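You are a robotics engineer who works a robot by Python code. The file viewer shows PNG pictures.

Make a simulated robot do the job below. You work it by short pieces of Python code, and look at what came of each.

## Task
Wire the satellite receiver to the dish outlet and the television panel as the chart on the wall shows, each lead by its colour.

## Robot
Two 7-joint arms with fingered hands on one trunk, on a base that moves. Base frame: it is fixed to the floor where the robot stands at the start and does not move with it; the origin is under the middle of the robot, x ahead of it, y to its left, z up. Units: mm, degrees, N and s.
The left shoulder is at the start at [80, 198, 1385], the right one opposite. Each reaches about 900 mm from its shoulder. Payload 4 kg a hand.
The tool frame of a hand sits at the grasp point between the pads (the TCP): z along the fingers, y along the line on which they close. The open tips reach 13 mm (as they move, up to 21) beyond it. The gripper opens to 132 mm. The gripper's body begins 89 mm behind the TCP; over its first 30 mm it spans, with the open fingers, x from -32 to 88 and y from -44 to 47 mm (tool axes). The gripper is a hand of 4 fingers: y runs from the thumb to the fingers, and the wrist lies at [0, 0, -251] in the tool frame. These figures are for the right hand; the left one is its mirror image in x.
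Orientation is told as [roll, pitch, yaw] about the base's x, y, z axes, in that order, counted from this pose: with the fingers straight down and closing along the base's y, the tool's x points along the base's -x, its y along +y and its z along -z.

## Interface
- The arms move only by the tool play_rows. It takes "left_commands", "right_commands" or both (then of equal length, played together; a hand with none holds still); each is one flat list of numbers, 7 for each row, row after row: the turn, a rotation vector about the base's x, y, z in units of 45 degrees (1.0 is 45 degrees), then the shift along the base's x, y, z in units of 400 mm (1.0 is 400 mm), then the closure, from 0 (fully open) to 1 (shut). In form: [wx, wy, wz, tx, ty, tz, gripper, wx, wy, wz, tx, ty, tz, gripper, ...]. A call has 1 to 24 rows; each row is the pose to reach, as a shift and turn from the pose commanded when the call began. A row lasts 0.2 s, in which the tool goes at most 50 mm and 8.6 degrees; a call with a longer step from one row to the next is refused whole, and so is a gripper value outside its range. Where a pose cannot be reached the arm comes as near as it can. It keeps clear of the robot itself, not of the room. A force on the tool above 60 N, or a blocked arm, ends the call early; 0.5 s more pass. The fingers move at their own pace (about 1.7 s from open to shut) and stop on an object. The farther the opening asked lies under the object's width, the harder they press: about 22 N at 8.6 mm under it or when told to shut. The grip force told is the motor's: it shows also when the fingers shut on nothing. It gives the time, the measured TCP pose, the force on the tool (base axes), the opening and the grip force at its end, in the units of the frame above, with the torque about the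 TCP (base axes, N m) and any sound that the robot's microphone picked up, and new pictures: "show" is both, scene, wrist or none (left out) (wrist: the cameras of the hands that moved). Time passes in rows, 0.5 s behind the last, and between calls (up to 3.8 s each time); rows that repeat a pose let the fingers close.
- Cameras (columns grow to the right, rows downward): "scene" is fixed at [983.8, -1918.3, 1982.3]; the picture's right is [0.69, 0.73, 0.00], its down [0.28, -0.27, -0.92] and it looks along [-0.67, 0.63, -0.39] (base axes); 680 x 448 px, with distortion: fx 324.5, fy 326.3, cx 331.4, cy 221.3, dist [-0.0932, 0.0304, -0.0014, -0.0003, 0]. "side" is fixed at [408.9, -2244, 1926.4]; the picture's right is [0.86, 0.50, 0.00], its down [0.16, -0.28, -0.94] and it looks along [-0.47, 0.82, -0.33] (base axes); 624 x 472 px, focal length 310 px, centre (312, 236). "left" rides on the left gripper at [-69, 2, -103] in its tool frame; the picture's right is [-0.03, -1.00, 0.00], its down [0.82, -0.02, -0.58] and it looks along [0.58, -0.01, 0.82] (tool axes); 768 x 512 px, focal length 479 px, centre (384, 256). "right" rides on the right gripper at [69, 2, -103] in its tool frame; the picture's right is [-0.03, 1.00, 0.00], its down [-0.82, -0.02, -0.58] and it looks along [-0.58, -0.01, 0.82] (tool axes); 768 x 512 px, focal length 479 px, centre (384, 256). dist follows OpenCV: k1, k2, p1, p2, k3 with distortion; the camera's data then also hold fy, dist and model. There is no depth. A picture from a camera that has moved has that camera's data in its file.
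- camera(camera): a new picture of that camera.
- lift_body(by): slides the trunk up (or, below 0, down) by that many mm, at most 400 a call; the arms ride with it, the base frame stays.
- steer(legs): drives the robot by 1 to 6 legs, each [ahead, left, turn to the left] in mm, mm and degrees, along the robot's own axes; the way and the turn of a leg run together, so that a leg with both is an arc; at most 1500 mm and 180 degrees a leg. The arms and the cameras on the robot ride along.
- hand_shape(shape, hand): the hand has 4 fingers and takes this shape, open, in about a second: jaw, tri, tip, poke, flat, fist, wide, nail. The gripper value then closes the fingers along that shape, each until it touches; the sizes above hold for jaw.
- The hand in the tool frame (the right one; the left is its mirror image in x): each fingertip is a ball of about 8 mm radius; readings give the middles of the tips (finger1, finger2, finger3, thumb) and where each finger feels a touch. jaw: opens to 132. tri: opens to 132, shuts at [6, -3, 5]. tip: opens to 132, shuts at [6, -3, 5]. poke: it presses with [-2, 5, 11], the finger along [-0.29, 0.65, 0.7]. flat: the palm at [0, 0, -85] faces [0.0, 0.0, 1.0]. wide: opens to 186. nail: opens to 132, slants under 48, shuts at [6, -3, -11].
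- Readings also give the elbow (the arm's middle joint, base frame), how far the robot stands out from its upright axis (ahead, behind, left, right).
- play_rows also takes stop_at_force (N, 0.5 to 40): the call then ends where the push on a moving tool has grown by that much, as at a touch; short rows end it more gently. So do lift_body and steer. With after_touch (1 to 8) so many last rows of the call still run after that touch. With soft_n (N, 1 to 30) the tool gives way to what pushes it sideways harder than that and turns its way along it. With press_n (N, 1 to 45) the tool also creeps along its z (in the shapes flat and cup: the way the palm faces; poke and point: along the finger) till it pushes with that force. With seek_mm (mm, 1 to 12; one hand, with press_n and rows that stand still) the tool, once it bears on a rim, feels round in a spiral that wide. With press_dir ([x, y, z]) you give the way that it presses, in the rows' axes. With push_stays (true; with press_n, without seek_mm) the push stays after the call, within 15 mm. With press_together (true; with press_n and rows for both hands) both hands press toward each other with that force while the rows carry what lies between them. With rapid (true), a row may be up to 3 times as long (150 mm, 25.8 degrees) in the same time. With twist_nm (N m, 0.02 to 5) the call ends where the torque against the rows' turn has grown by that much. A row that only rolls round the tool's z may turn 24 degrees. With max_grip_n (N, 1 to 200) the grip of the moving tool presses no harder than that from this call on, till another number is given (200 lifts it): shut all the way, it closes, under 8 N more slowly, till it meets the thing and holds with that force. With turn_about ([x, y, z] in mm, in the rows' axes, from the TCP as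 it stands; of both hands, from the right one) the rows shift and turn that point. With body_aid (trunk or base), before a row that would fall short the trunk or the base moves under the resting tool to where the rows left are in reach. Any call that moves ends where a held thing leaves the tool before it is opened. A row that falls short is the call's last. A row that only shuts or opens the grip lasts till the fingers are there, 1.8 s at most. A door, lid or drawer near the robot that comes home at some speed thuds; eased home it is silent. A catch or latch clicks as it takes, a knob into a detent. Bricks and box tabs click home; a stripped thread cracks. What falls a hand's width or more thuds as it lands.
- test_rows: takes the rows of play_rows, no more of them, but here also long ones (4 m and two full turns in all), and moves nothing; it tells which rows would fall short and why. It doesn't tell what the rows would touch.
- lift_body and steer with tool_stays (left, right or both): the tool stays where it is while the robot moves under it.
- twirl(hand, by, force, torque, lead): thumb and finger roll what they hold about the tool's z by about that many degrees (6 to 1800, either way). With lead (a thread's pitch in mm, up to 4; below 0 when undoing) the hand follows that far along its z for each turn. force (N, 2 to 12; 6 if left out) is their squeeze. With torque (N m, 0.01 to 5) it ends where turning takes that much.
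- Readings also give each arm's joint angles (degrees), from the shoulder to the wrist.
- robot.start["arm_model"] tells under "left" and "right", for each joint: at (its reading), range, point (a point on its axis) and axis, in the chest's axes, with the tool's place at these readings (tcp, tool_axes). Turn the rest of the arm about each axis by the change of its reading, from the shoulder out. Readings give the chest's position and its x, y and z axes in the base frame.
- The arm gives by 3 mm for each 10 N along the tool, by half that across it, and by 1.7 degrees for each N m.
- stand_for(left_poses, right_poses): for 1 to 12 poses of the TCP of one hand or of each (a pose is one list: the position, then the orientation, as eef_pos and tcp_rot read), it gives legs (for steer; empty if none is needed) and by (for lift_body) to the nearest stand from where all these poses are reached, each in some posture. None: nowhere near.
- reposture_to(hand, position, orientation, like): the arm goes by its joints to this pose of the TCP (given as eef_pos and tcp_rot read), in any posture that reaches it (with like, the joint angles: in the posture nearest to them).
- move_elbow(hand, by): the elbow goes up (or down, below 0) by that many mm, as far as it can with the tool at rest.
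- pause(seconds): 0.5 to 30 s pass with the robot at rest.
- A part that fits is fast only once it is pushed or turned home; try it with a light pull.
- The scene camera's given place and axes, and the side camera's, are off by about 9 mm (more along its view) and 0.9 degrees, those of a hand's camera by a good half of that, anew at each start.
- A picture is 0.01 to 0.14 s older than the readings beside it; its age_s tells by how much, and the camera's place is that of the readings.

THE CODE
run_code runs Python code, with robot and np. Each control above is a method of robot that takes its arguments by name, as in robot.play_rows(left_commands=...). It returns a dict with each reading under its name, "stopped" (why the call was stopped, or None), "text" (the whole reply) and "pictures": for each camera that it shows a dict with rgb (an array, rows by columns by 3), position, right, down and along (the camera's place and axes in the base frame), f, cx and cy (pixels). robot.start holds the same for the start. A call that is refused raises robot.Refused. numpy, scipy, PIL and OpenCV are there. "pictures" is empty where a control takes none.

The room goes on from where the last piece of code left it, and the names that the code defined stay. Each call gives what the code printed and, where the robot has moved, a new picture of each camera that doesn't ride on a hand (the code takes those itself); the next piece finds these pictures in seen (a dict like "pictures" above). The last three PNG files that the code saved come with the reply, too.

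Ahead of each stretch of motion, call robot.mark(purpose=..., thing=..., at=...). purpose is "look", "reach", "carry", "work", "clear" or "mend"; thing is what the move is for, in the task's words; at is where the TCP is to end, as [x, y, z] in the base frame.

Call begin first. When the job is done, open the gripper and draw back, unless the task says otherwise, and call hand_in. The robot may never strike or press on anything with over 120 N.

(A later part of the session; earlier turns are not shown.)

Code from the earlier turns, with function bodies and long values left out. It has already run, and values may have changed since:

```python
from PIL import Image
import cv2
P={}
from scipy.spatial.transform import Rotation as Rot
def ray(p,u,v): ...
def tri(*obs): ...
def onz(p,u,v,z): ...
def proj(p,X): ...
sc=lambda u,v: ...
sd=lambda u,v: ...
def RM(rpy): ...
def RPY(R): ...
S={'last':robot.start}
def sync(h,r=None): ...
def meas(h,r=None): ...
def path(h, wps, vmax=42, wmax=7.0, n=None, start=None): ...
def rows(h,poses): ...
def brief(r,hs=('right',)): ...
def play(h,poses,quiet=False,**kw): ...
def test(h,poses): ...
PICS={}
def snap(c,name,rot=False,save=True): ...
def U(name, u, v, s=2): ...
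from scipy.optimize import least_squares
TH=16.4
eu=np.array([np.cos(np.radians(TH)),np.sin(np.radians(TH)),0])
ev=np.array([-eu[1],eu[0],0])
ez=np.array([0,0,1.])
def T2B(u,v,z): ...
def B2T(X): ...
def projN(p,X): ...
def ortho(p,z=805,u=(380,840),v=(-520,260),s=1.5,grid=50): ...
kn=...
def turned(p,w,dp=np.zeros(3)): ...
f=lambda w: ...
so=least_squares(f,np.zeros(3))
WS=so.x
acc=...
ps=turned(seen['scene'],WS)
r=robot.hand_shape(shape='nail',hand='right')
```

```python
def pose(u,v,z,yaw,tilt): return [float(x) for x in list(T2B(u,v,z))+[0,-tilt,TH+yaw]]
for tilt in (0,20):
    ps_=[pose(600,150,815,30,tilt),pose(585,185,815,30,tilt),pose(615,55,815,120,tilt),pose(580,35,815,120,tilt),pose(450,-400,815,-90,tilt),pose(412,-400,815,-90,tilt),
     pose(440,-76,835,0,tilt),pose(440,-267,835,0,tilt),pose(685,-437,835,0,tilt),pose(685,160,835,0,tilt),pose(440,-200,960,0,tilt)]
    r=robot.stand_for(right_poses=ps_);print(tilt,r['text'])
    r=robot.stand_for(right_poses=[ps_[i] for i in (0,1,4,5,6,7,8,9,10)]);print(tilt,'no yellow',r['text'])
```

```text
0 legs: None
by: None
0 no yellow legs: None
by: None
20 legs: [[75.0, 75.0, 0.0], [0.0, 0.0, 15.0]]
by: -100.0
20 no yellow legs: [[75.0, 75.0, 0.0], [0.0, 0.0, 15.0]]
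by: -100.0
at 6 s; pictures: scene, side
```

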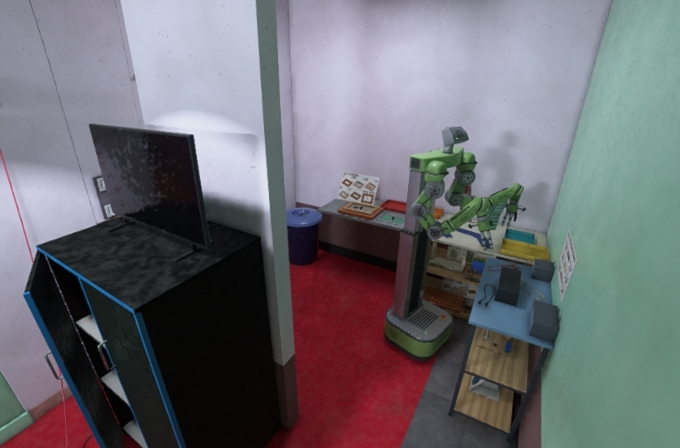

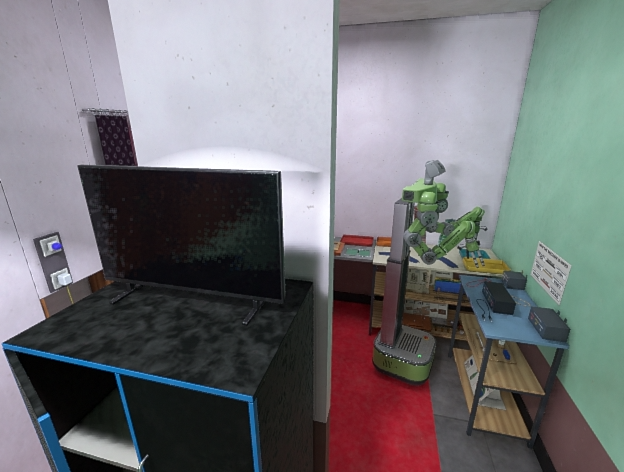

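```python
AM=robot.start['arm_model']
def FK(h,q):
    m=AM[h];R=np.eye(3);t=np.zeros(3);pts=[]
    for i in range(7):
        a=np.array(m['axis'][i]);a=a/np.linalg.norm(a);p=np.array(m['point'][i]);pts.append(R@p+t)
        Ri=Rot.from_rotvec(a*np.radians(q[i]-m['at'][i])).as_matrix()
        t=t+R@(p-Ri@p);R=R@Ri
    return R@np.array(m['tcp'])+t,R@np.array(m['tool_axes']).T,pts
def chest(r=None):
    r=r or S['last'];return np.array(r['chest position']),np.array(r['chest axes']).T
c,C=chest();p,R,_=FK('right',S['last']['right_joint angles']);print(c+C@p,RPY(C@R))
def IK(h,pos,R,c,C,q0,tries=1):
    lo,hi=np.array(AM[h]['range']).T;lo=lo+3;hi=hi-3
    pc=C.T@(np.array(pos)-c);Rc=C.T@R
    def f(q):
        p,Rr,_=FK(h,q);return np.r_[p-pc,np.degrees(Rot.from_matrix(Rr@Rc.T).as_rotvec())*4,(q-q0)*.002]
    best=None
    for k in range(tries):
        qq=np.clip(np.array(q0)+(np.random.randn(7)*30 if k else 0),lo+.1,hi-.1)
        s=least_squares(f,qq,bounds=(lo,hi),max_nfev=60)
        e=np.linalg.norm(s.fun[:6])
        if best is None or e<best[1]-.3:best=(s.x,e)
        if e<.5:break
    return best
def stand(x,y,hd,z): return np.array([x,y,z]),Rot.from_euler('z',hd,degrees=True).as_matrix()
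names=['red1','red2','yel1','yel2','blk1','blk2','rD','rS','tvV','oD','over']
def plist(t): return [(590,145,815,30,t),(575,180,815,30,t),(615,60,815,120,t),(580,40,815,120,t),(450,-380,815,-90,t),(412,-375,815,-90,t),(440,-76,835,0,t),(440,-267,835,0,t),(680,-437,835,0,t),(680,160,835,0,t),(440,-200,960,0,t)]
q0=np.array([0,20,30,70,130,140,0.])
for st in [(0,0,0,1250),(75,75,15,1290),(75,40,16,1240),(60,0,16,1240)]:
  for t in (0,20):
    c,C=stand(*st)
    print(st,t,{n:round(IK('right',T2B(u,v,z),RM([0,-tt,TH+yw]),c,C,q0,2)[1]) for n,(u,v,z,yw,tt) in zip(names,plist(t))})
for n,uv,z in [('sock edge',(468,30),800),('sock edge',(538,500),800),('blue corner',(597,122),802),('base',(510,258),330),('base',(508,100),330),('base',(545,55),330),('base',(760,95),330),('estop',(579,110),350),('bin',(465,55),860),('bin',(180,138),860)]:
    print(n,onz(P['left'],*uv,z))
a=Image.fromarray(seen['scene']['rgb']).crop((360,150,580,440)).resize((880,1160),Image.LANCZOS)
b=Image.fromarray(seen['side']['rgb']).crop((360,160,580,450)).resize((880,1160),Image.LANCZOS)
w=Image.new('RGB',(1760,1160));w.paste(a,(0,0));w.paste(b,(880,0));w.save('z.png')
```

```text
[ 396.2  -39.8 1086.6] [ -0.1 -21.2  26.1]
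(0, 0, 0, 1250) 0 {'red1': 35, 'red2': 39, 'yel1': 23, 'yel2': 0, 'blk1': 0, 'blk2': 0, 'rD': 0, 'rS': 0, 'tvV': 49, 'oD': 90, 'over': 11}
(0, 0, 0, 1250) 20 {'red1': 0, 'red2': 0, 'yel1': 43, 'yel2': 16, 'blk1': 0, 'blk2': 0, 'rD': 0, 'rS': 0, 'tvV': 7, 'oD': 45, 'over': 0}
(75, 75, 15, 1290) 0 {'red1': 0, 'red2': 0, 'yel1': 0, 'yel2': 0, 'blk1': 0, 'blk2': 0, 'rD': 0, 'rS': 0, 'tvV': 0, 'oD': 0, 'over': 16}
(75, 75, 15, 1290) 20 {'red1': 0, 'red2': 0, 'yel1': 0, 'yel2': 0, 'blk1': 0, 'blk2': 0, 'rD': 0, 'rS': 0, 'tvV': 0, 'oD': 0, 'over': 0}
(75, 40, 16, 1240) 0 {'red1': 0, 'red2': 0, 'yel1': 0, 'yel2': 0, 'blk1': 0, 'blk2': 0, 'rD': 0, 'rS': 0, 'tvV': 0, 'oD': 0, 'over': 45}
(75, 40, 16, 1240) 20 {'red1': 0, 'red2': 0, 'yel1': 0, 'yel2': 0, 'blk1': 0, 'blk2': 0, 'rD': 0, 'rS': 0, 'tvV': 0, 'oD': 0, 'over': 0}
(60, 0, 16, 1240) 0 {'red1': 0, 'red2': 0, 'yel1': 0, 'yel2': 0, 'blk1': 0, 'blk2': 0, 'rD': 0, 'rS': 0, 'tvV': 0, 'oD': 22, 'over': 46}
(60, 0, 16, 1240) 20 {'red1': 0, 'red2': 0, 'yel1': 0, 'yel2': 0, 'blk1': 0, 'blk2': 0, 'rD': 0, 'rS': 0, 'tvV': 0, 'oD': 0, 'over': 0}
sock edge [360.5 430.7 800. ]
sock edge [-237.   258.1  800. ]
blue corner [300.7 327.8 802. ]
base [-157.1  210.   330. ]
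base [171.8 271.3 330. ]
base [245.3 224.1 330. ]
base [ 190.2 -153.3  330. ]
estop [164.  154.5 350. ]
bin [357.8 440.6 860. ]
bin [304.5 613.6 860. ]
at 6 s; pictures: z.png
```

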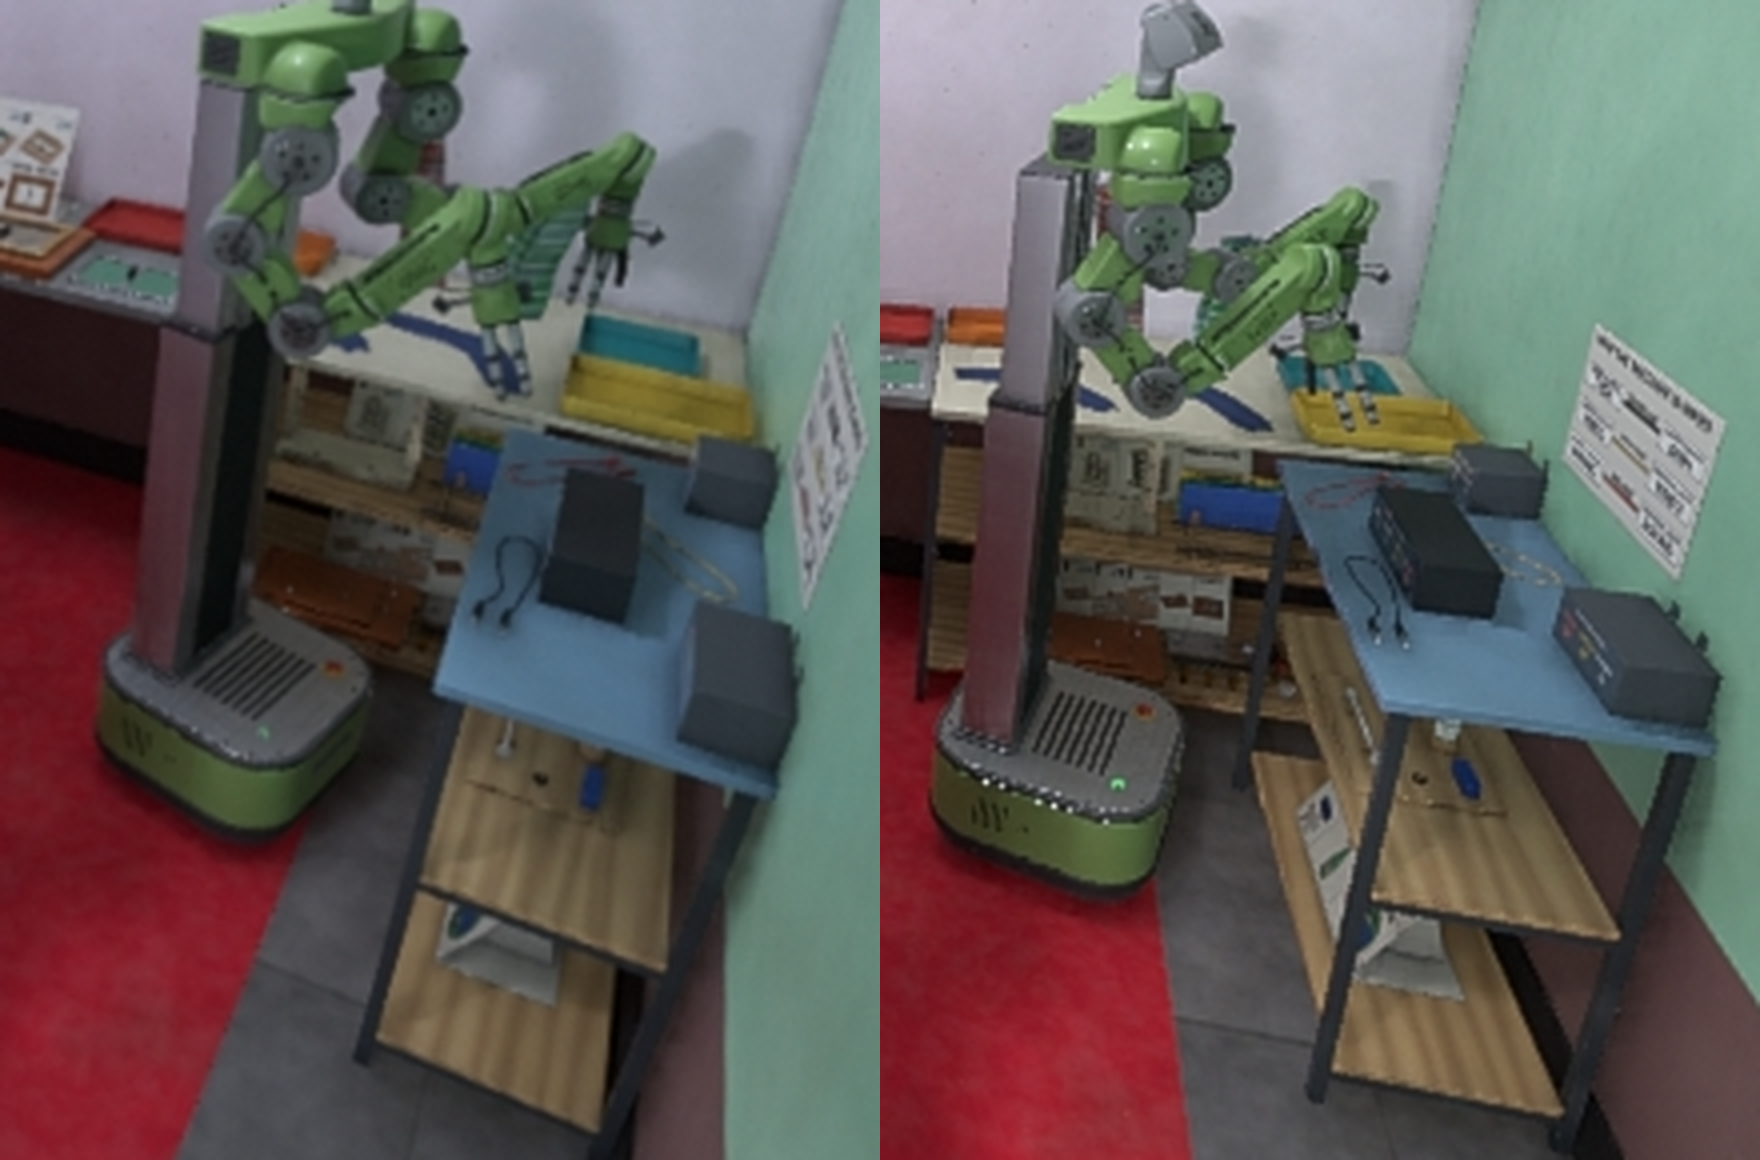

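```python
pS=turned(seen['scene'],WS)
print('green top',*tri((pS,504,201),(seen['side'],450,220)))
print('green bot',*tri((pS,494,229),(seen['side'],442,242)))
print('green bot',*tri((pS,494,229),(P['left'],20,330)))
print('bin corner',*tri((pS,360+565/4,150+398/4),(P['left'],466,55)))
print('bin corner2',*tri((pS,360+572/4,150+355/4),(P['left'],180,140)))
def plist(t): return [(590,145,815,30,t),(575,180,815,30,t),(615,60,815,120,t),(580,40,815,120,t),(450,-380,815,-90,t),(412,-375,815,-90,t),(440,-76,835,0,t),(440,-267,835,0,t),(690,-437,835,0,t),(690,160,835,0,t),(460,-150,930,0,t)]
for st in [(75,45,16,1290),(75,45,16,1270),(75,45,16,1250)]:
  for t in (0,10,20):
    c,C=stand(*st)
    print(st,t,{n:round(IK('right',T2B(u,v,z),RM([0,-tt,TH+yw]),c,C,q0,2)[1]) for n,(u,v,z,yw,tt) in zip(names,plist(t))})
```

```text
green top [ 101.7 1156.  1002.2] [26.3 26.3]
green bot [  70.5 1113.7  744.1] [47.4 47.4]
green bot [179.6 748.8 871.6] [24.1 24.1]
bin corner [361.9 438.8 844.3] [7.4 7.4]
bin corner2 [309.2 616.3 853.5] [8.1 8.1]
(75, 45, 16, 1290) 0 {'red1': 0, 'red2': 0, 'yel1': 0, 'yel2': 0, 'blk1': 0, 'blk2': 0, 'rD': 0, 'rS': 0, 'tvV': 0, 'oD': 8, 'over': 0}
(75, 45, 16, 1290) 10 {'red1': 0, 'red2': 0, 'yel1': 0, 'yel2': 0, 'blk1': 0, 'blk2': 0, 'rD': 0, 'rS': 0, 'tvV': 0, 'oD': 0, 'over': 0}
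(75, 45, 16, 1290) 20 {'red1': 0, 'red2': 0, 'yel1': 0, 'yel2': 0, 'blk1': 0, 'blk2': 0, 'rD': 0, 'rS': 0, 'tvV': 0, 'oD': 0, 'over': 0}
(75, 45, 16, 1270) 0 {'red1': 0, 'red2': 0, 'yel1': 0, 'yel2': 0, 'blk1': 0, 'blk2': 0, 'rD': 0, 'rS': 0, 'tvV': 0, 'oD': 4, 'over': 10}
(75, 45, 16, 1270) 10 {'red1': 0, 'red2': 0, 'yel1': 0, 'yel2': 0, 'blk1': 0, 'blk2': 0, 'rD': 0, 'rS': 0, 'tvV': 0, 'oD': 0, 'over': 0}
(75, 45, 16, 1270) 20 {'red1': 0, 'red2': 0, 'yel1': 0, 'yel2': 0, 'blk1': 0, 'blk2': 0, 'rD': 0, 'rS': 0, 'tvV': 0, 'oD': 0, 'over': 0}
(75, 45, 16, 1250) 0 {'red1': 0, 'red2': 0, 'yel1': 0, 'yel2': 0, 'blk1': 0, 'blk2': 0, 'rD': 0, 'rS': 0, 'tvV': 0, 'oD': 0, 'over': 22}
(75, 45, 16, 1250) 10 {'red1': 0, 'red2': 0, 'yel1': 0, 'yel2': 0, 'blk1': 0, 'blk2': 0, 'rD': 0, 'rS': 0, 'tvV': 0, 'oD': 0, 'over': 0}
(75, 45, 16, 1250) 20 {'red1': 0, 'red2': 0, 'yel1': 0, 'yel2': 0, 'blk1': 0, 'blk2': 0, 'rD': 0, 'rS': 0, 'tvV': 0, 'oD': 0, 'over': 0}
at 6 s; pictures: none, as the robot has not moved
```

```python
robot.mark(purpose='reach',thing='red lead',at=[470,120,990])
r=robot.steer(legs=[[80,34,16]]);S['last']=r
print(r['stopped'],r['robot x, y, heading'])
if not r['stopped']:
    r=robot.lift_body(by=-100);S['last']=r
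brief(r,('left','right'));print(r['robot x, y, heading'],r['chest position'])
sync('left');sync('right')
def big(name,s=2):
    Image.fromarray(PICS[name]['rgb'][::-1,::-1]).resize((768*s,512*s),Image.LANCZOS).save(name+'.png')
p=snap('right','a4');big('a4')
snap('left','l2')
```

```text
None [75.6, 41.8, 16.2]
t 9.8 stopped None
left pos [277.5, 611.4, 945.8] rot [0.0, 0.1, 16.1] F [0.5, -0.7, -0.3] T [-0.01, 0.0, -0.02] w 132.2 g 0.1 q [48.6, -22.1, 82.8, 58.1, 106.1, 164.3, 147.2] elb [139.9, 348.4, 1085.2]
right pos [469.9, 116.4, 988.1] rot [-0.2, -21.1, 42.4] F [-0.1, -0.4, 0.9] T [-0.01, 0.02, 0.0] w 131.9 g 0.0 q [-27.7, -30.1, 57.9, 112.5, 103.3, 165.3, 15.3] elb [225.4, -105.3, 1016.2]
[75.3, 41.4, 16.2] [93.5, 50.6, 1293.3]
at 10 s; pictures: scene, side, a4.png, l2.png
```

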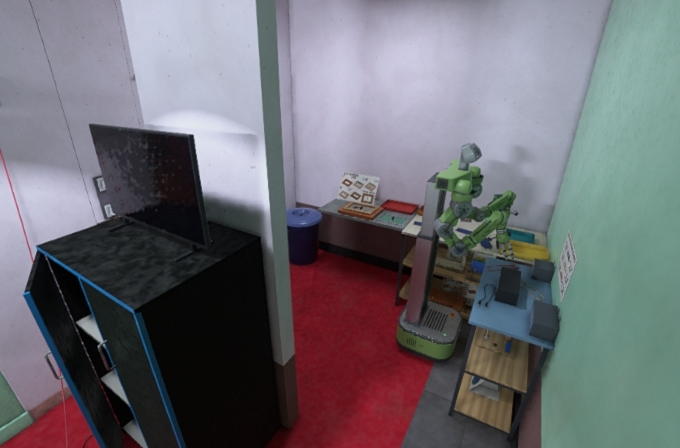

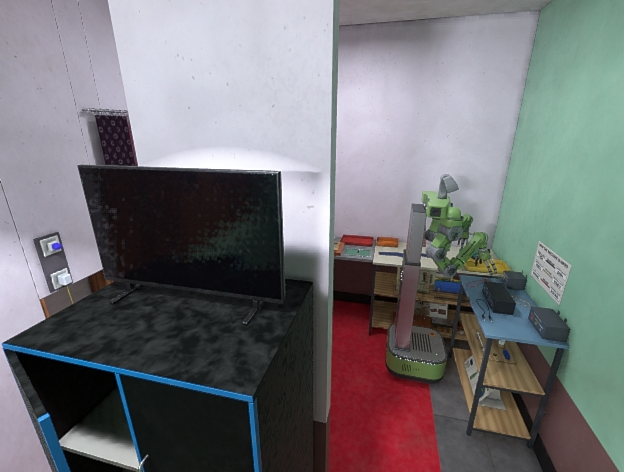

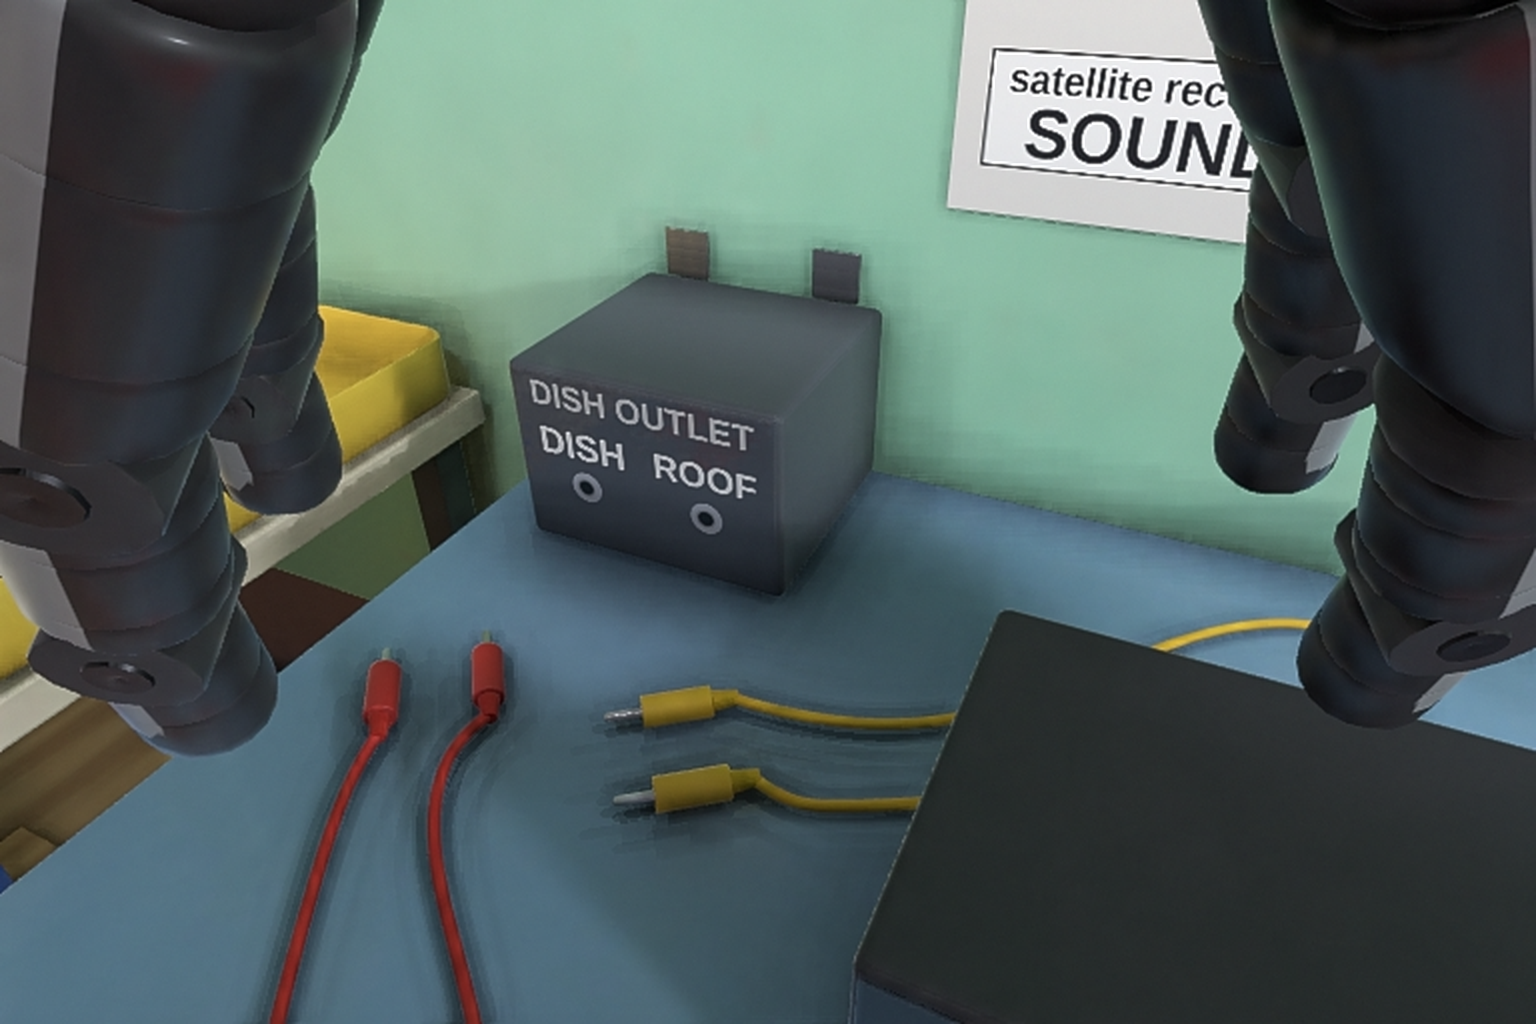

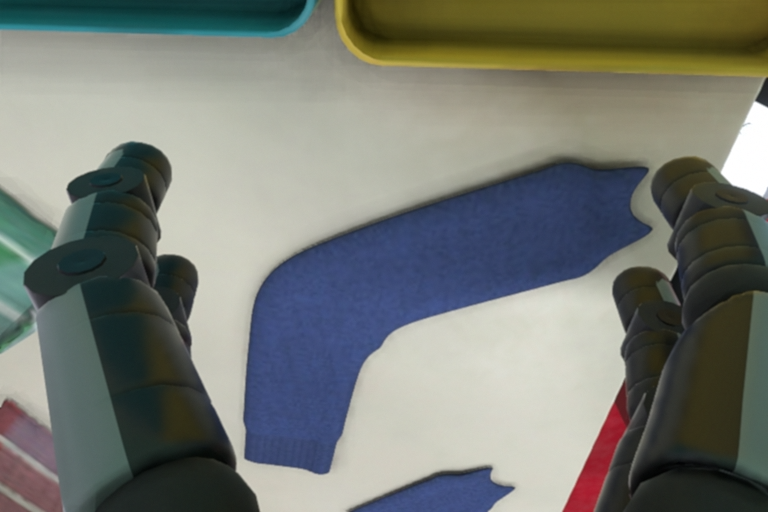

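```python
def crop(name,u,v,w=40,s=8,h=None):
    # upright picture, 1x coordinates
    h=h or w
    im=Image.fromarray(PICS[name]['rgb'][::-1,::-1]).crop((u-w,v-h,u+w,v+h)).resize((2*w*s,2*h*s),Image.BICUBIC)
    return im
def ring(name,u,v,r=9):
    # centre of a socket's ring; u,v in the 2x upright picture; returns 2x coords
    im=PICS[name]['rgb'][::-1,::-1].astype(np.float32);g=im.max(2)
    S_=6;x0=int(round(u/2))-r-3;y0=int(round(v/2))-r-3;n=2*r+7
    a=cv2.resize(g[y0:y0+n,x0:x0+n],None,fx=S_,fy=S_,interpolation=cv2.INTER_CUBIC)
    th=(np.percentile(a,30)+np.percentile(a,97))/2
    cs,_=cv2.findContours((a>th).astype(np.uint8),cv2.RETR_EXTERNAL,cv2.CHAIN_APPROX_NONE)
    c0=np.array([(u/2-x0)*S_,(v/2-y0)*S_])
    cs=[c for c in cs if len(c)>20]
    c=min(cs,key=lambda c:np.linalg.norm(c[:,0].mean(0)-c0))
    (cx,cy),ax,an=cv2.fitEllipse(c)
    return ((cx+.5)/S_+x0)*2,((cy+.5)/S_+y0)*2,np.array(ax)/S_
def U(name,u,v,s=2):  # continuous coords (pixel edge = integer) of an upright picture enlarged s times -> raw continuous coords
    return CAM(name),768-u/s,512-v/s
CAL=np.zeros(6)
def CAM(name,cal=None):
    cal=CAL if cal is None else cal
    p=PICS[name];Rt=p['tcp'][1]
    return turned(p,Rt@np.radians(cal[3:]),Rt@cal[:3])
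OBS={}
def add(pt,name,u,v,sig=1.,isring=0):
    if isring:
        u2,v2,ax=ring(name,u,v,isring);print(pt,name,round(u2,1),round(v2,1),ax);u,v=u2,v2;sig=.4
    OBS.setdefault(pt,{})[name]=(u,v,sig)
add('tvS','a1',863,769,isring=9);add('tvS','a2',1285,629,isring=9)
add('oD','a2',324,543,isring=8);add('oD','a4',587,488,isring=9)
add('oR','a2',420,551,isring=8);add('oR','a4',707,519,isring=10)
for pt,d in {'recBL':{'a1':(137,797),'a2':(601,577),'a4':(1001,610)},'recFL':{'a2':(509,773),'a4':(855,970)},'recBR':{'a1':(755,783),'a2':(1227,634)},'recFR':{'a1':(757,1003),'a2':(1311,868)},
 'oBR':{'a1':(72,833),'a2':(487,597),'a4':(782,596)},'oTR':{'a1':(26,703),'a2':(459,473),'a4':(779,420)},'oTBR':{'a2':(535,379),'a4':(881,311)},
 'chBL':{'a2':(563,305),'a4':(947,208)},'sndTL':{'a2':(570,202),'a4':(994,48)},'sndBL':{'a2':(579,274),'a4':(981,164)},
 'redL':{'a1':(403,454),'a2':(804,249)},'redR':{'a1':(613,451),'a2':(1030,260)},'yelL':{'a1':(385,343),'a2':(805,124)},'yelR':{'a1':(603,340),'a2':(1049,131)},
 'y1tip':{'a2':(363,701),'a4':(604,718)},'y2tip':{'a2':(376,752),'a4':(613,800)}}.items():
    for n,uv in d.items(): add(pt,n,*uv)
PTS={}
def bundle(verbose=True):
    global CAL
    ks=[k for k in OBS if len(OBS[k])>1];ns=sorted({n for k in ks for n in OBS[k]})
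    X0=np.concatenate([tri(*[U(n,u,v) for n,(u,v,s) in OBS[k].items()])[0] for k in ks])
    def f(x):
        cal=x[:6];e=x[6:6+6*len(ns)].reshape(-1,6);X=x[6+6*len(ns):].reshape(-1,3)
        cams={n:turned(CAM(n,cal),np.radians(e[i,3:]),e[i,:3]) for i,n in enumerate(ns)}
        o=[cal[:3]/3,cal[3:]/.4,(e[:,:3]/.3).ravel(),(e[:,3:]/.06).ravel()]
        for k,Xk in zip(ks,X):
            for n,(u,v,s) in OBS[k].items(): o.append((proj(cams[n],Xk)-np.array([768-u/2,512-v/2]))/s)
        return np.concatenate(o)
    s=least_squares(f,np.r_[CAL,np.zeros(6*len(ns)),X0],loss='soft_l1',f_scale=2)
    CAL=s.x[:6];cov=np.linalg.inv(s.jac.T@s.jac)
    print('CAL',np.round(CAL,2).tolist(),'sd',np.round(np.sqrt(np.diag(cov))[:6],2).tolist(),'rms',np.sqrt(np.mean(s.fun**2)))
    for k,Xk in zip(ks,s.x[6+6*len(ns):].reshape(-1,3)):
        PTS[k]=Xk
        if verbose: print(k,B2T(Xk))
bundle()
for n,uv in [('r1 tip',(487,632)),('r1 rear',(489,712)),('r2 tip',(387,650)),('r2 rear',(378,735))]: print(n,B2T(onz(*U('a4',*uv),808)))
w=Image.new('RGB',(1600,800));w.paste(crop('a4',220,345,50,8),(0,0));w.paste(crop('a4',345,375,50,8),(800,0));w.save('z.png')
```

```text
tvS a1 863.2 769.1 [11.  13.6]
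tvS a2 1285.9 628.5 [10.8 16.1]
oD a2 323.9 542.2 [ 8.7 13.3]
oD a4 587.4 487.2 [11.2 16.9]
oR a2 420.4 551.1 [ 9.2 13.3]
oR a4 706.5 518.3 [12.6 17.6]
CAL [2.35, 0.59, -0.65, -0.03, 0.09, -0.18] sd [2.78, 2.75, 2.78, 0.18, 0.28, 0.27] rms 0.21618614317436338
tvS [ 682.9 -374.7  830.8]
oD [671.5 152.6 841.2]
oR [680.5  99.9 834. ]
recBL [604.9 -36.  887.5]
recFL [489.9 -35.3 884.5]
recBR [ 606.7 -314.1  884.7]
recFR [ 489.1 -312.8  884.6]
oBR [681.6  65.5 802.8]
oTR [687.1  69.4 884.7]
oTBR [807.6  69.6 884.3]
chBL [799.8  40.5 939.2]
sndTL [ 796.3   27.1 1003.2]
sndBL [801.6  28.4 958.5]
redL [ 800.  -106.8  980.7]
redR [ 801.7 -232.5  979.4]
yelL [ 802.9 -105.9 1047.3]
yelR [ 799.2 -232.  1047.9]
y1tip [586.1  92.8 807.8]
y2tip [559.7  73.  802.4]
r1 tip [606.3 161.5 808. ]
r1 rear [571.1 132.7 808. ]
r2 tip [581.5 190.5 808. ]
r2 rear [545.9 161.3 808. ]
at 10 s; pictures: z.png
```

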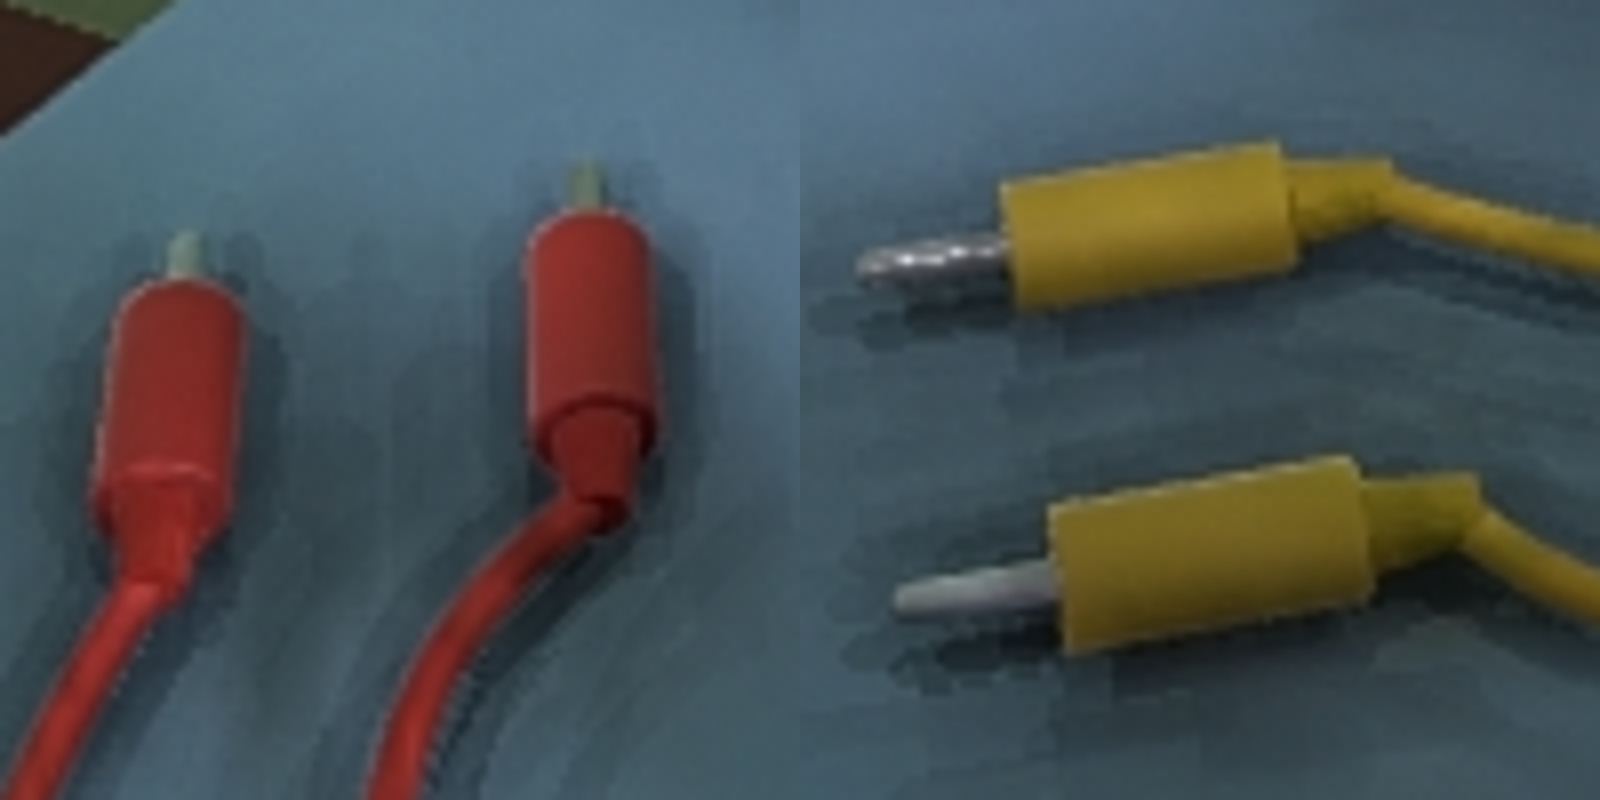

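```python
def G(w): return 1-w/132.
def RT(yaw,tilt,roll=0): return Rot.from_euler('z',TH+yaw,degrees=True).as_matrix()@RM([roll,-tilt,0])
R=RT(39,15);pp=T2B(583,142,875);tgt=pp-R@np.array([18,0,0])
w=path('right',[(tgt,R,G(30))],vmax=30)
t=test('right',w)
if 'every row' in t['text']:
    robot.mark(purpose='reach',thing='red lead',at=[float(x) for x in tgt])
    r=play('right',w);print(r['right_fingertips'])
    snap('right','a5');big('a5')
```

```text
every row is in reach
right fingertips at the last pose, as now bent (base frame): [[458.0, 344.0, 871.0], [478.0, 373.0, 881.0], [600.0, 289.0, 880.0], [580.0, 260.0, 871.0]]
t 12.3 stopped None
right pos [528.6, 316.5, 880.7] rot [0.1, -14.9, 55.1] F [0.0, 0.1, 0.8] T [0.0, 0.02, 0.05] w 32.2 g 0.2 q [-38.4, 14.6, 24.1, 78.0, 135.3, 126.0, 44.9] elb [308.3, 18.3, 1023.4]
[[18.0, 23.0, -10.6], [-18.5, 23.1, -11.1], [-18.7, -23.7, -11.8], [17.1, -25.3, -11.4]]
at 12 s; pictures: scene, side, a5.png
```

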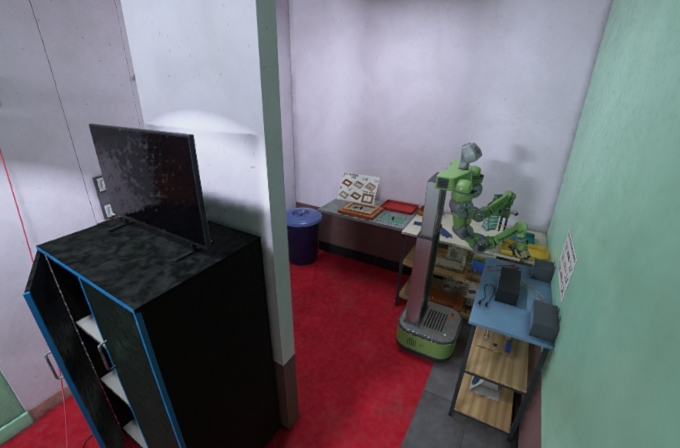

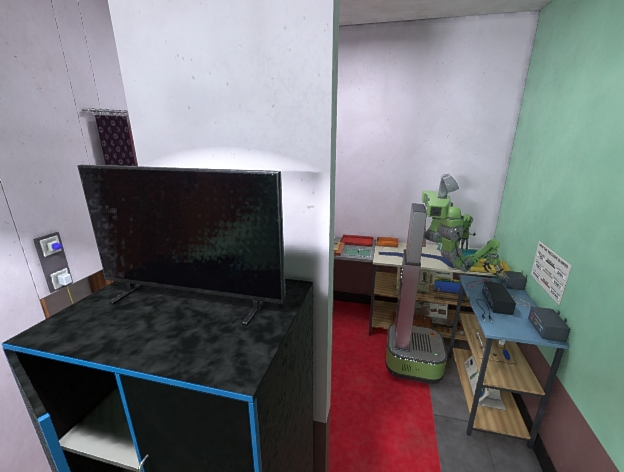

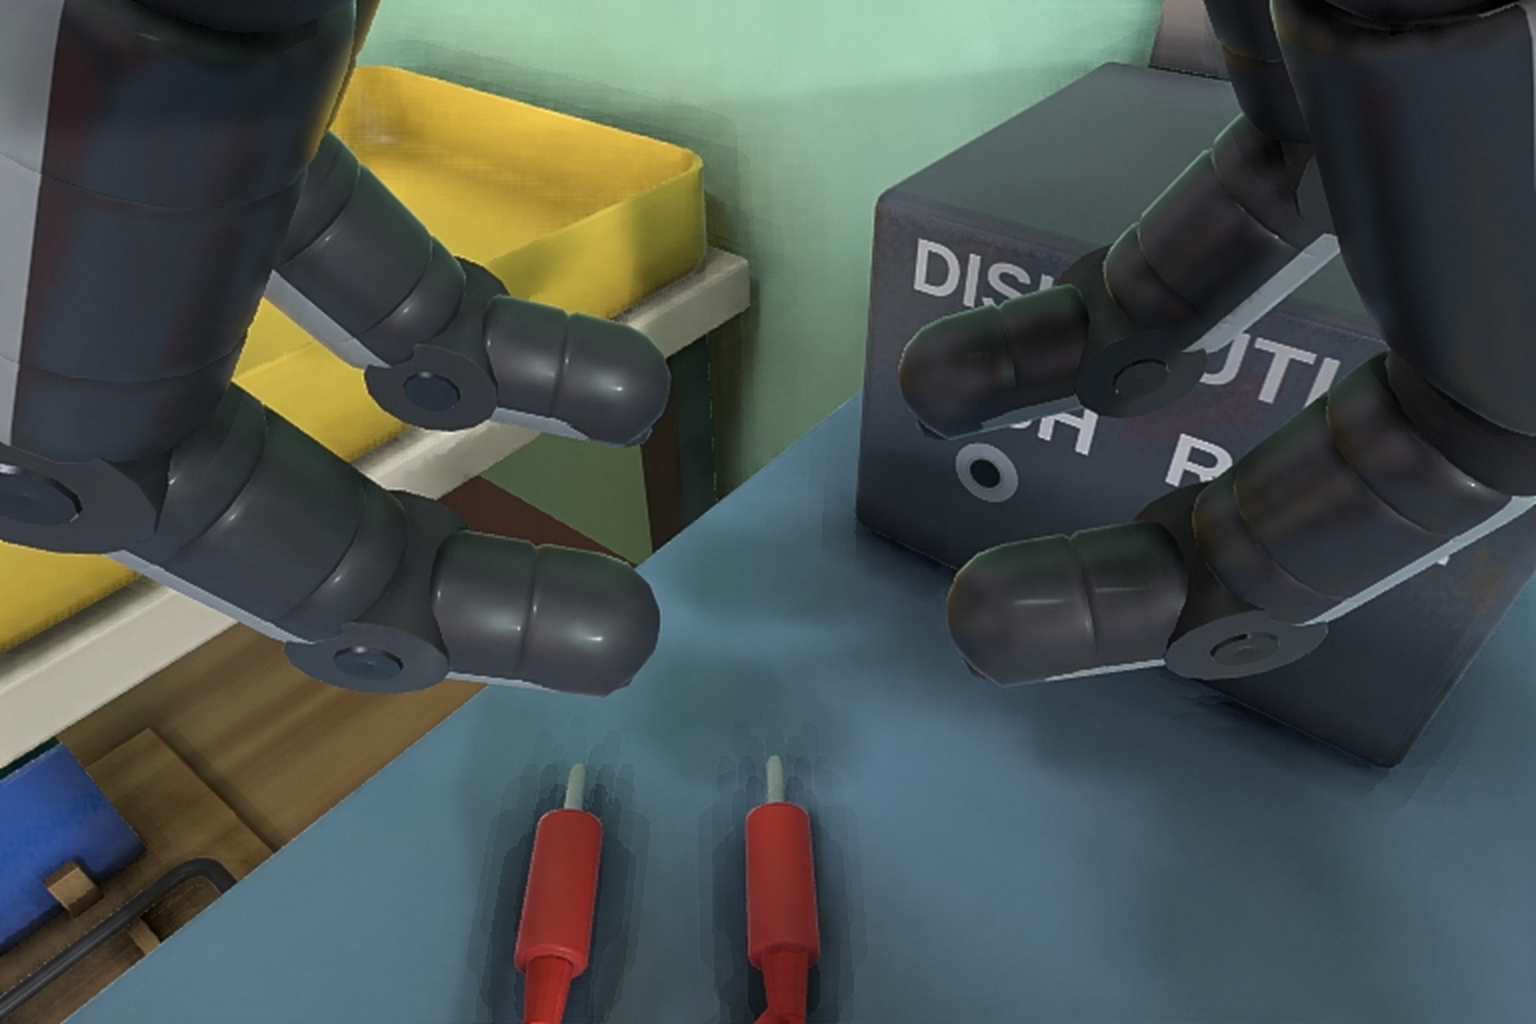

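```python
add('oD','a5',986,473,isring=18)
add('oBR','a5',1395,768);add('oTL','a5',879,197);add('oTL','a4',511,361);add('oBL','a5',856,521);add('oBL','a4',538,527);add('oBL','a2',288,578)
add('r1tip','a4',487,631);add('r1tip','a5',774,756);add('r2tip','a4',387,649);add('r2tip','a5',577,764)
add('bin','a4',436,332,2);add('bin','a5',700,162,2)
bundle()
def tool_ray(name,u,v):
    o,d=ray(*U(name,u,v));p,Rt=PICS[name]['tcp'];return Rt.T@(o-p),Rt.T@d
def on_tool(name,u,v,ax,val):
    o,d=tool_ray(name,u,v);return o+d*(val-o[ax])/d[ax]
for n,uv,x in [('tipc',(590,620),18),('dist joint',(367,660),25),('prox joint',(20,492),28),('nail',(610,694),18),('back',(450,678),22),('R tipc',(1015,612),18),('R dist',(1245,648),25),('far L tipc',(612,378),-18),('far R tipc',(957,372),-18),('farL joint',(432,391),-11)]:
    print(n,on_tool('a5',*uv,0,x))
for n,uv in [('r1 rear',(784,958)),('r1 front',(776,815)),('r1 L',(748,950)),('r1 R',(820,948)),('r2 rear',(551,962)),('r2 front',(570,822))]: print(n,B2T(onz(*U('a5',*uv),807)))
w=Image.new('RGB',(1680,1120));w.paste(crop('a5',390,305,140,6,45),(0,0));w.paste(crop('a5',390,190,140,6,45),(0,560));w.save('z.png')
```

```text
oD a5 987.0 472.0 [25.1 34. ]
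CAL [2.23, 0.55, -0.47, 0.01, -0.03, -0.19] sd [2.75, 2.69, 2.73, 0.14, 0.2, 0.24] rms 0.22011546855999736
tvS [ 684.6 -375.2  830.9]
oD [681.5 159.6 834.8]
oR [683.  100.9 833.3]
recBL [606.3 -35.9 887.3]
recFL [490.6 -35.3 884.7]
recBR [ 608.  -314.4  884.9]
recFR [ 490.2 -313.2  884.5]
oBR [684.3  66.4 802. ]
oTR [689.2  70.  884.5]
oTBR [808.9  69.8 884.9]
chBL [800.9  40.6 939.9]
sndTL [ 797.    27.1 1004. ]
sndBL [802.6  28.5 959.3]
redL [ 801.8 -106.7  981.2]
redR [ 803.3 -232.7  980. ]
yelL [ 804.5 -105.8 1048. ]
yelR [ 800.6 -232.1 1048.6]
y1tip [587.1  92.8 808. ]
y2tip [560.6  73.  802.7]
oTL [685.5 194.3 887.3]
oBL [683.1 193.  802.7]
r1tip [610.7 165.  804.8]
r2tip [586.2 195.4 803.8]
bin [780.5 327.9 839.4]
tipc [18.  21.5 -6.7]
dist joint [ 25.   44.1 -11.4]
prox joint [ 28.   57.9 -46.2]
nail [18.  21.8 13.6]
back [22.  38.7 -0.5]
R tipc [ 18.  -28.2  -6.6]
R dist [ 25.  -51.7 -10. ]
far L tipc [-18.   21.1  -9.2]
far R tipc [-18.  -25.9  -9.2]
farL joint [-11.   42.7 -14.7]
r1 rear [579.  138.8 807. ]
r1 front [599.3 155.8 807. ]
r1 L [576.5 144.3 807. ]
r1 R [583.9 135.  807. ]
r2 rear [555.4 168.7 807. ]
r2 front [575.3 185.1 807. ]
at 12 s; pictures: z.png
```

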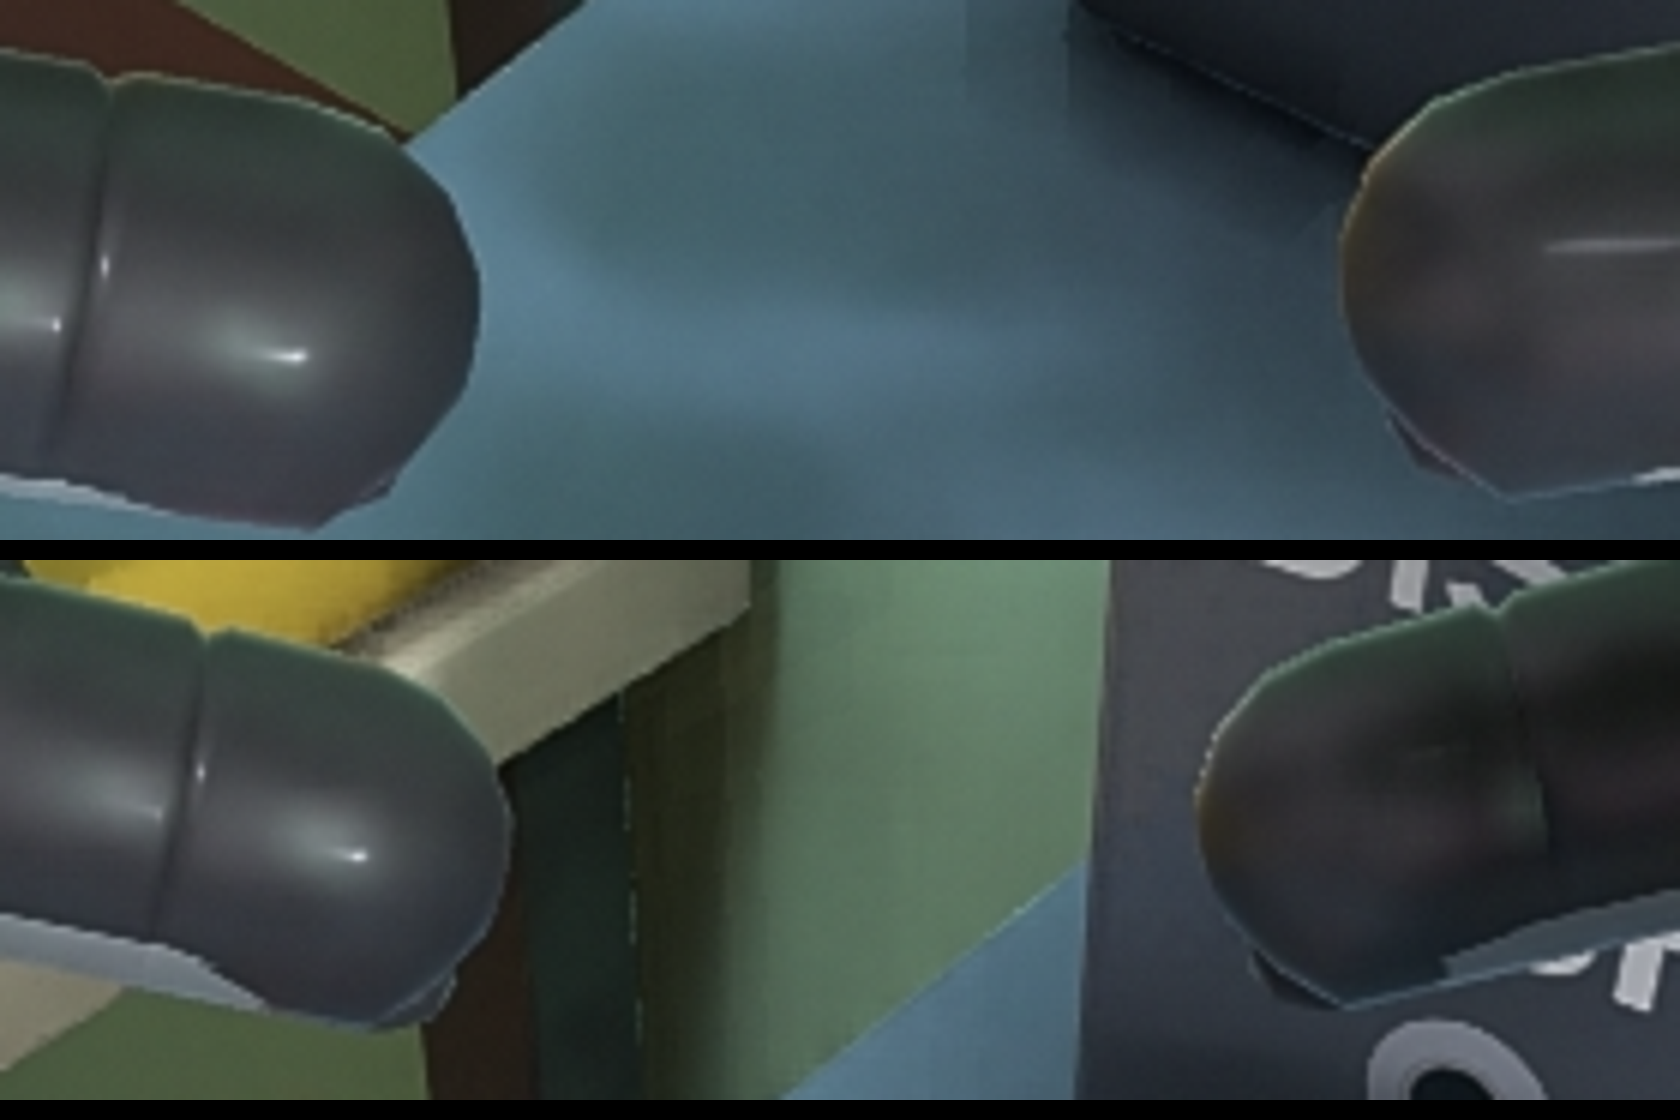

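```python
def pair(name,a,b):
    o1,d1=tool_ray(name,*a);o2,d2=tool_ray(name,*b);o2=o2+np.array([36,0,0])
    A=sum(np.eye(3)-np.outer(d,d) for d in(d1,d2));B=sum((np.eye(3)-np.outer(d,d))@o for o,d in((o1,d1),(o2,d2)))
    return np.linalg.solve(A,B)
print('dist joint L',pair('a5',(367,661),(432,391)),'R',pair('a5',(1245,648),(1141,379)))
print('tip L',pair('a5',(590,620),(612,380)),'R',pair('a5',(1017,610),(958,374)))
print('nail L',pair('a5',(629,683),(651,433)),'R',pair('a5',(973,676),(925,435)))
print('nail L2',pair('a5',(605,696),(628,445)),'R',pair('a5',(1002,686),(947,439)))
im=np.array(Image.fromarray(PICS['a5']['rgb'][::-1,::-1]).resize((1536,1024),Image.LANCZOS))
def tproj(name,X):
    p,Rt=PICS[name]['tcp'];u,v=proj(CAM(name),p+Rt@np.array(X,float));return np.array([(768-u)*2,(512-v)*2])
def ballo(im,name,X,rad=8,col=(0,255,0)):
    o,_=tool_ray(name,0,0);d=np.array(X)-o;D=np.linalg.norm(d);d/=D;a=np.cross(d,[0,1,0]);a/=np.linalg.norm(a);b=np.cross(d,a)
    pts=np.array([tproj(name,np.array(X)+rad*(a*np.cos(t)+b*np.sin(t))) for t in np.linspace(0,6.283,40)])
    cv2.polylines(im,[(pts*16).astype(np.int32)],False,col,1,cv2.LINE_AA,4)
for sx in(18,-18):
    for sy in(24.1,-24.1): ballo(im,'a5',(sx,sy,-11.2))
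Image.fromarray(im[200:800,300:1400]).resize((1650,900)).save('z.png')
im=np.array(Image.fromarray(PICS['a4']['rgb'][::-1,::-1]).resize((1536,1024),Image.LANCZOS))
for sx in(18,-18):
    for sy in(74,-74): ballo(im,'a4',(sx,sy,5))
Image.fromarray(im[300:850]).save('z2.png')
```

```text
dist joint L [ 28.9  40.7 -18.9] R [ 30.9 -44.6 -21.4]
tip L [ 20.8  20.5 -11.7] R [ 21.2 -25.8 -12.5]
nail L [26.6 15.9 -7.7] R [ 25.4 -21.8  -5. ]
nail L2 [27.4 18.9 -6.3] R [ 27.5 -24.4  -6.7]
at 12 s; pictures: z.png, z2.png
```

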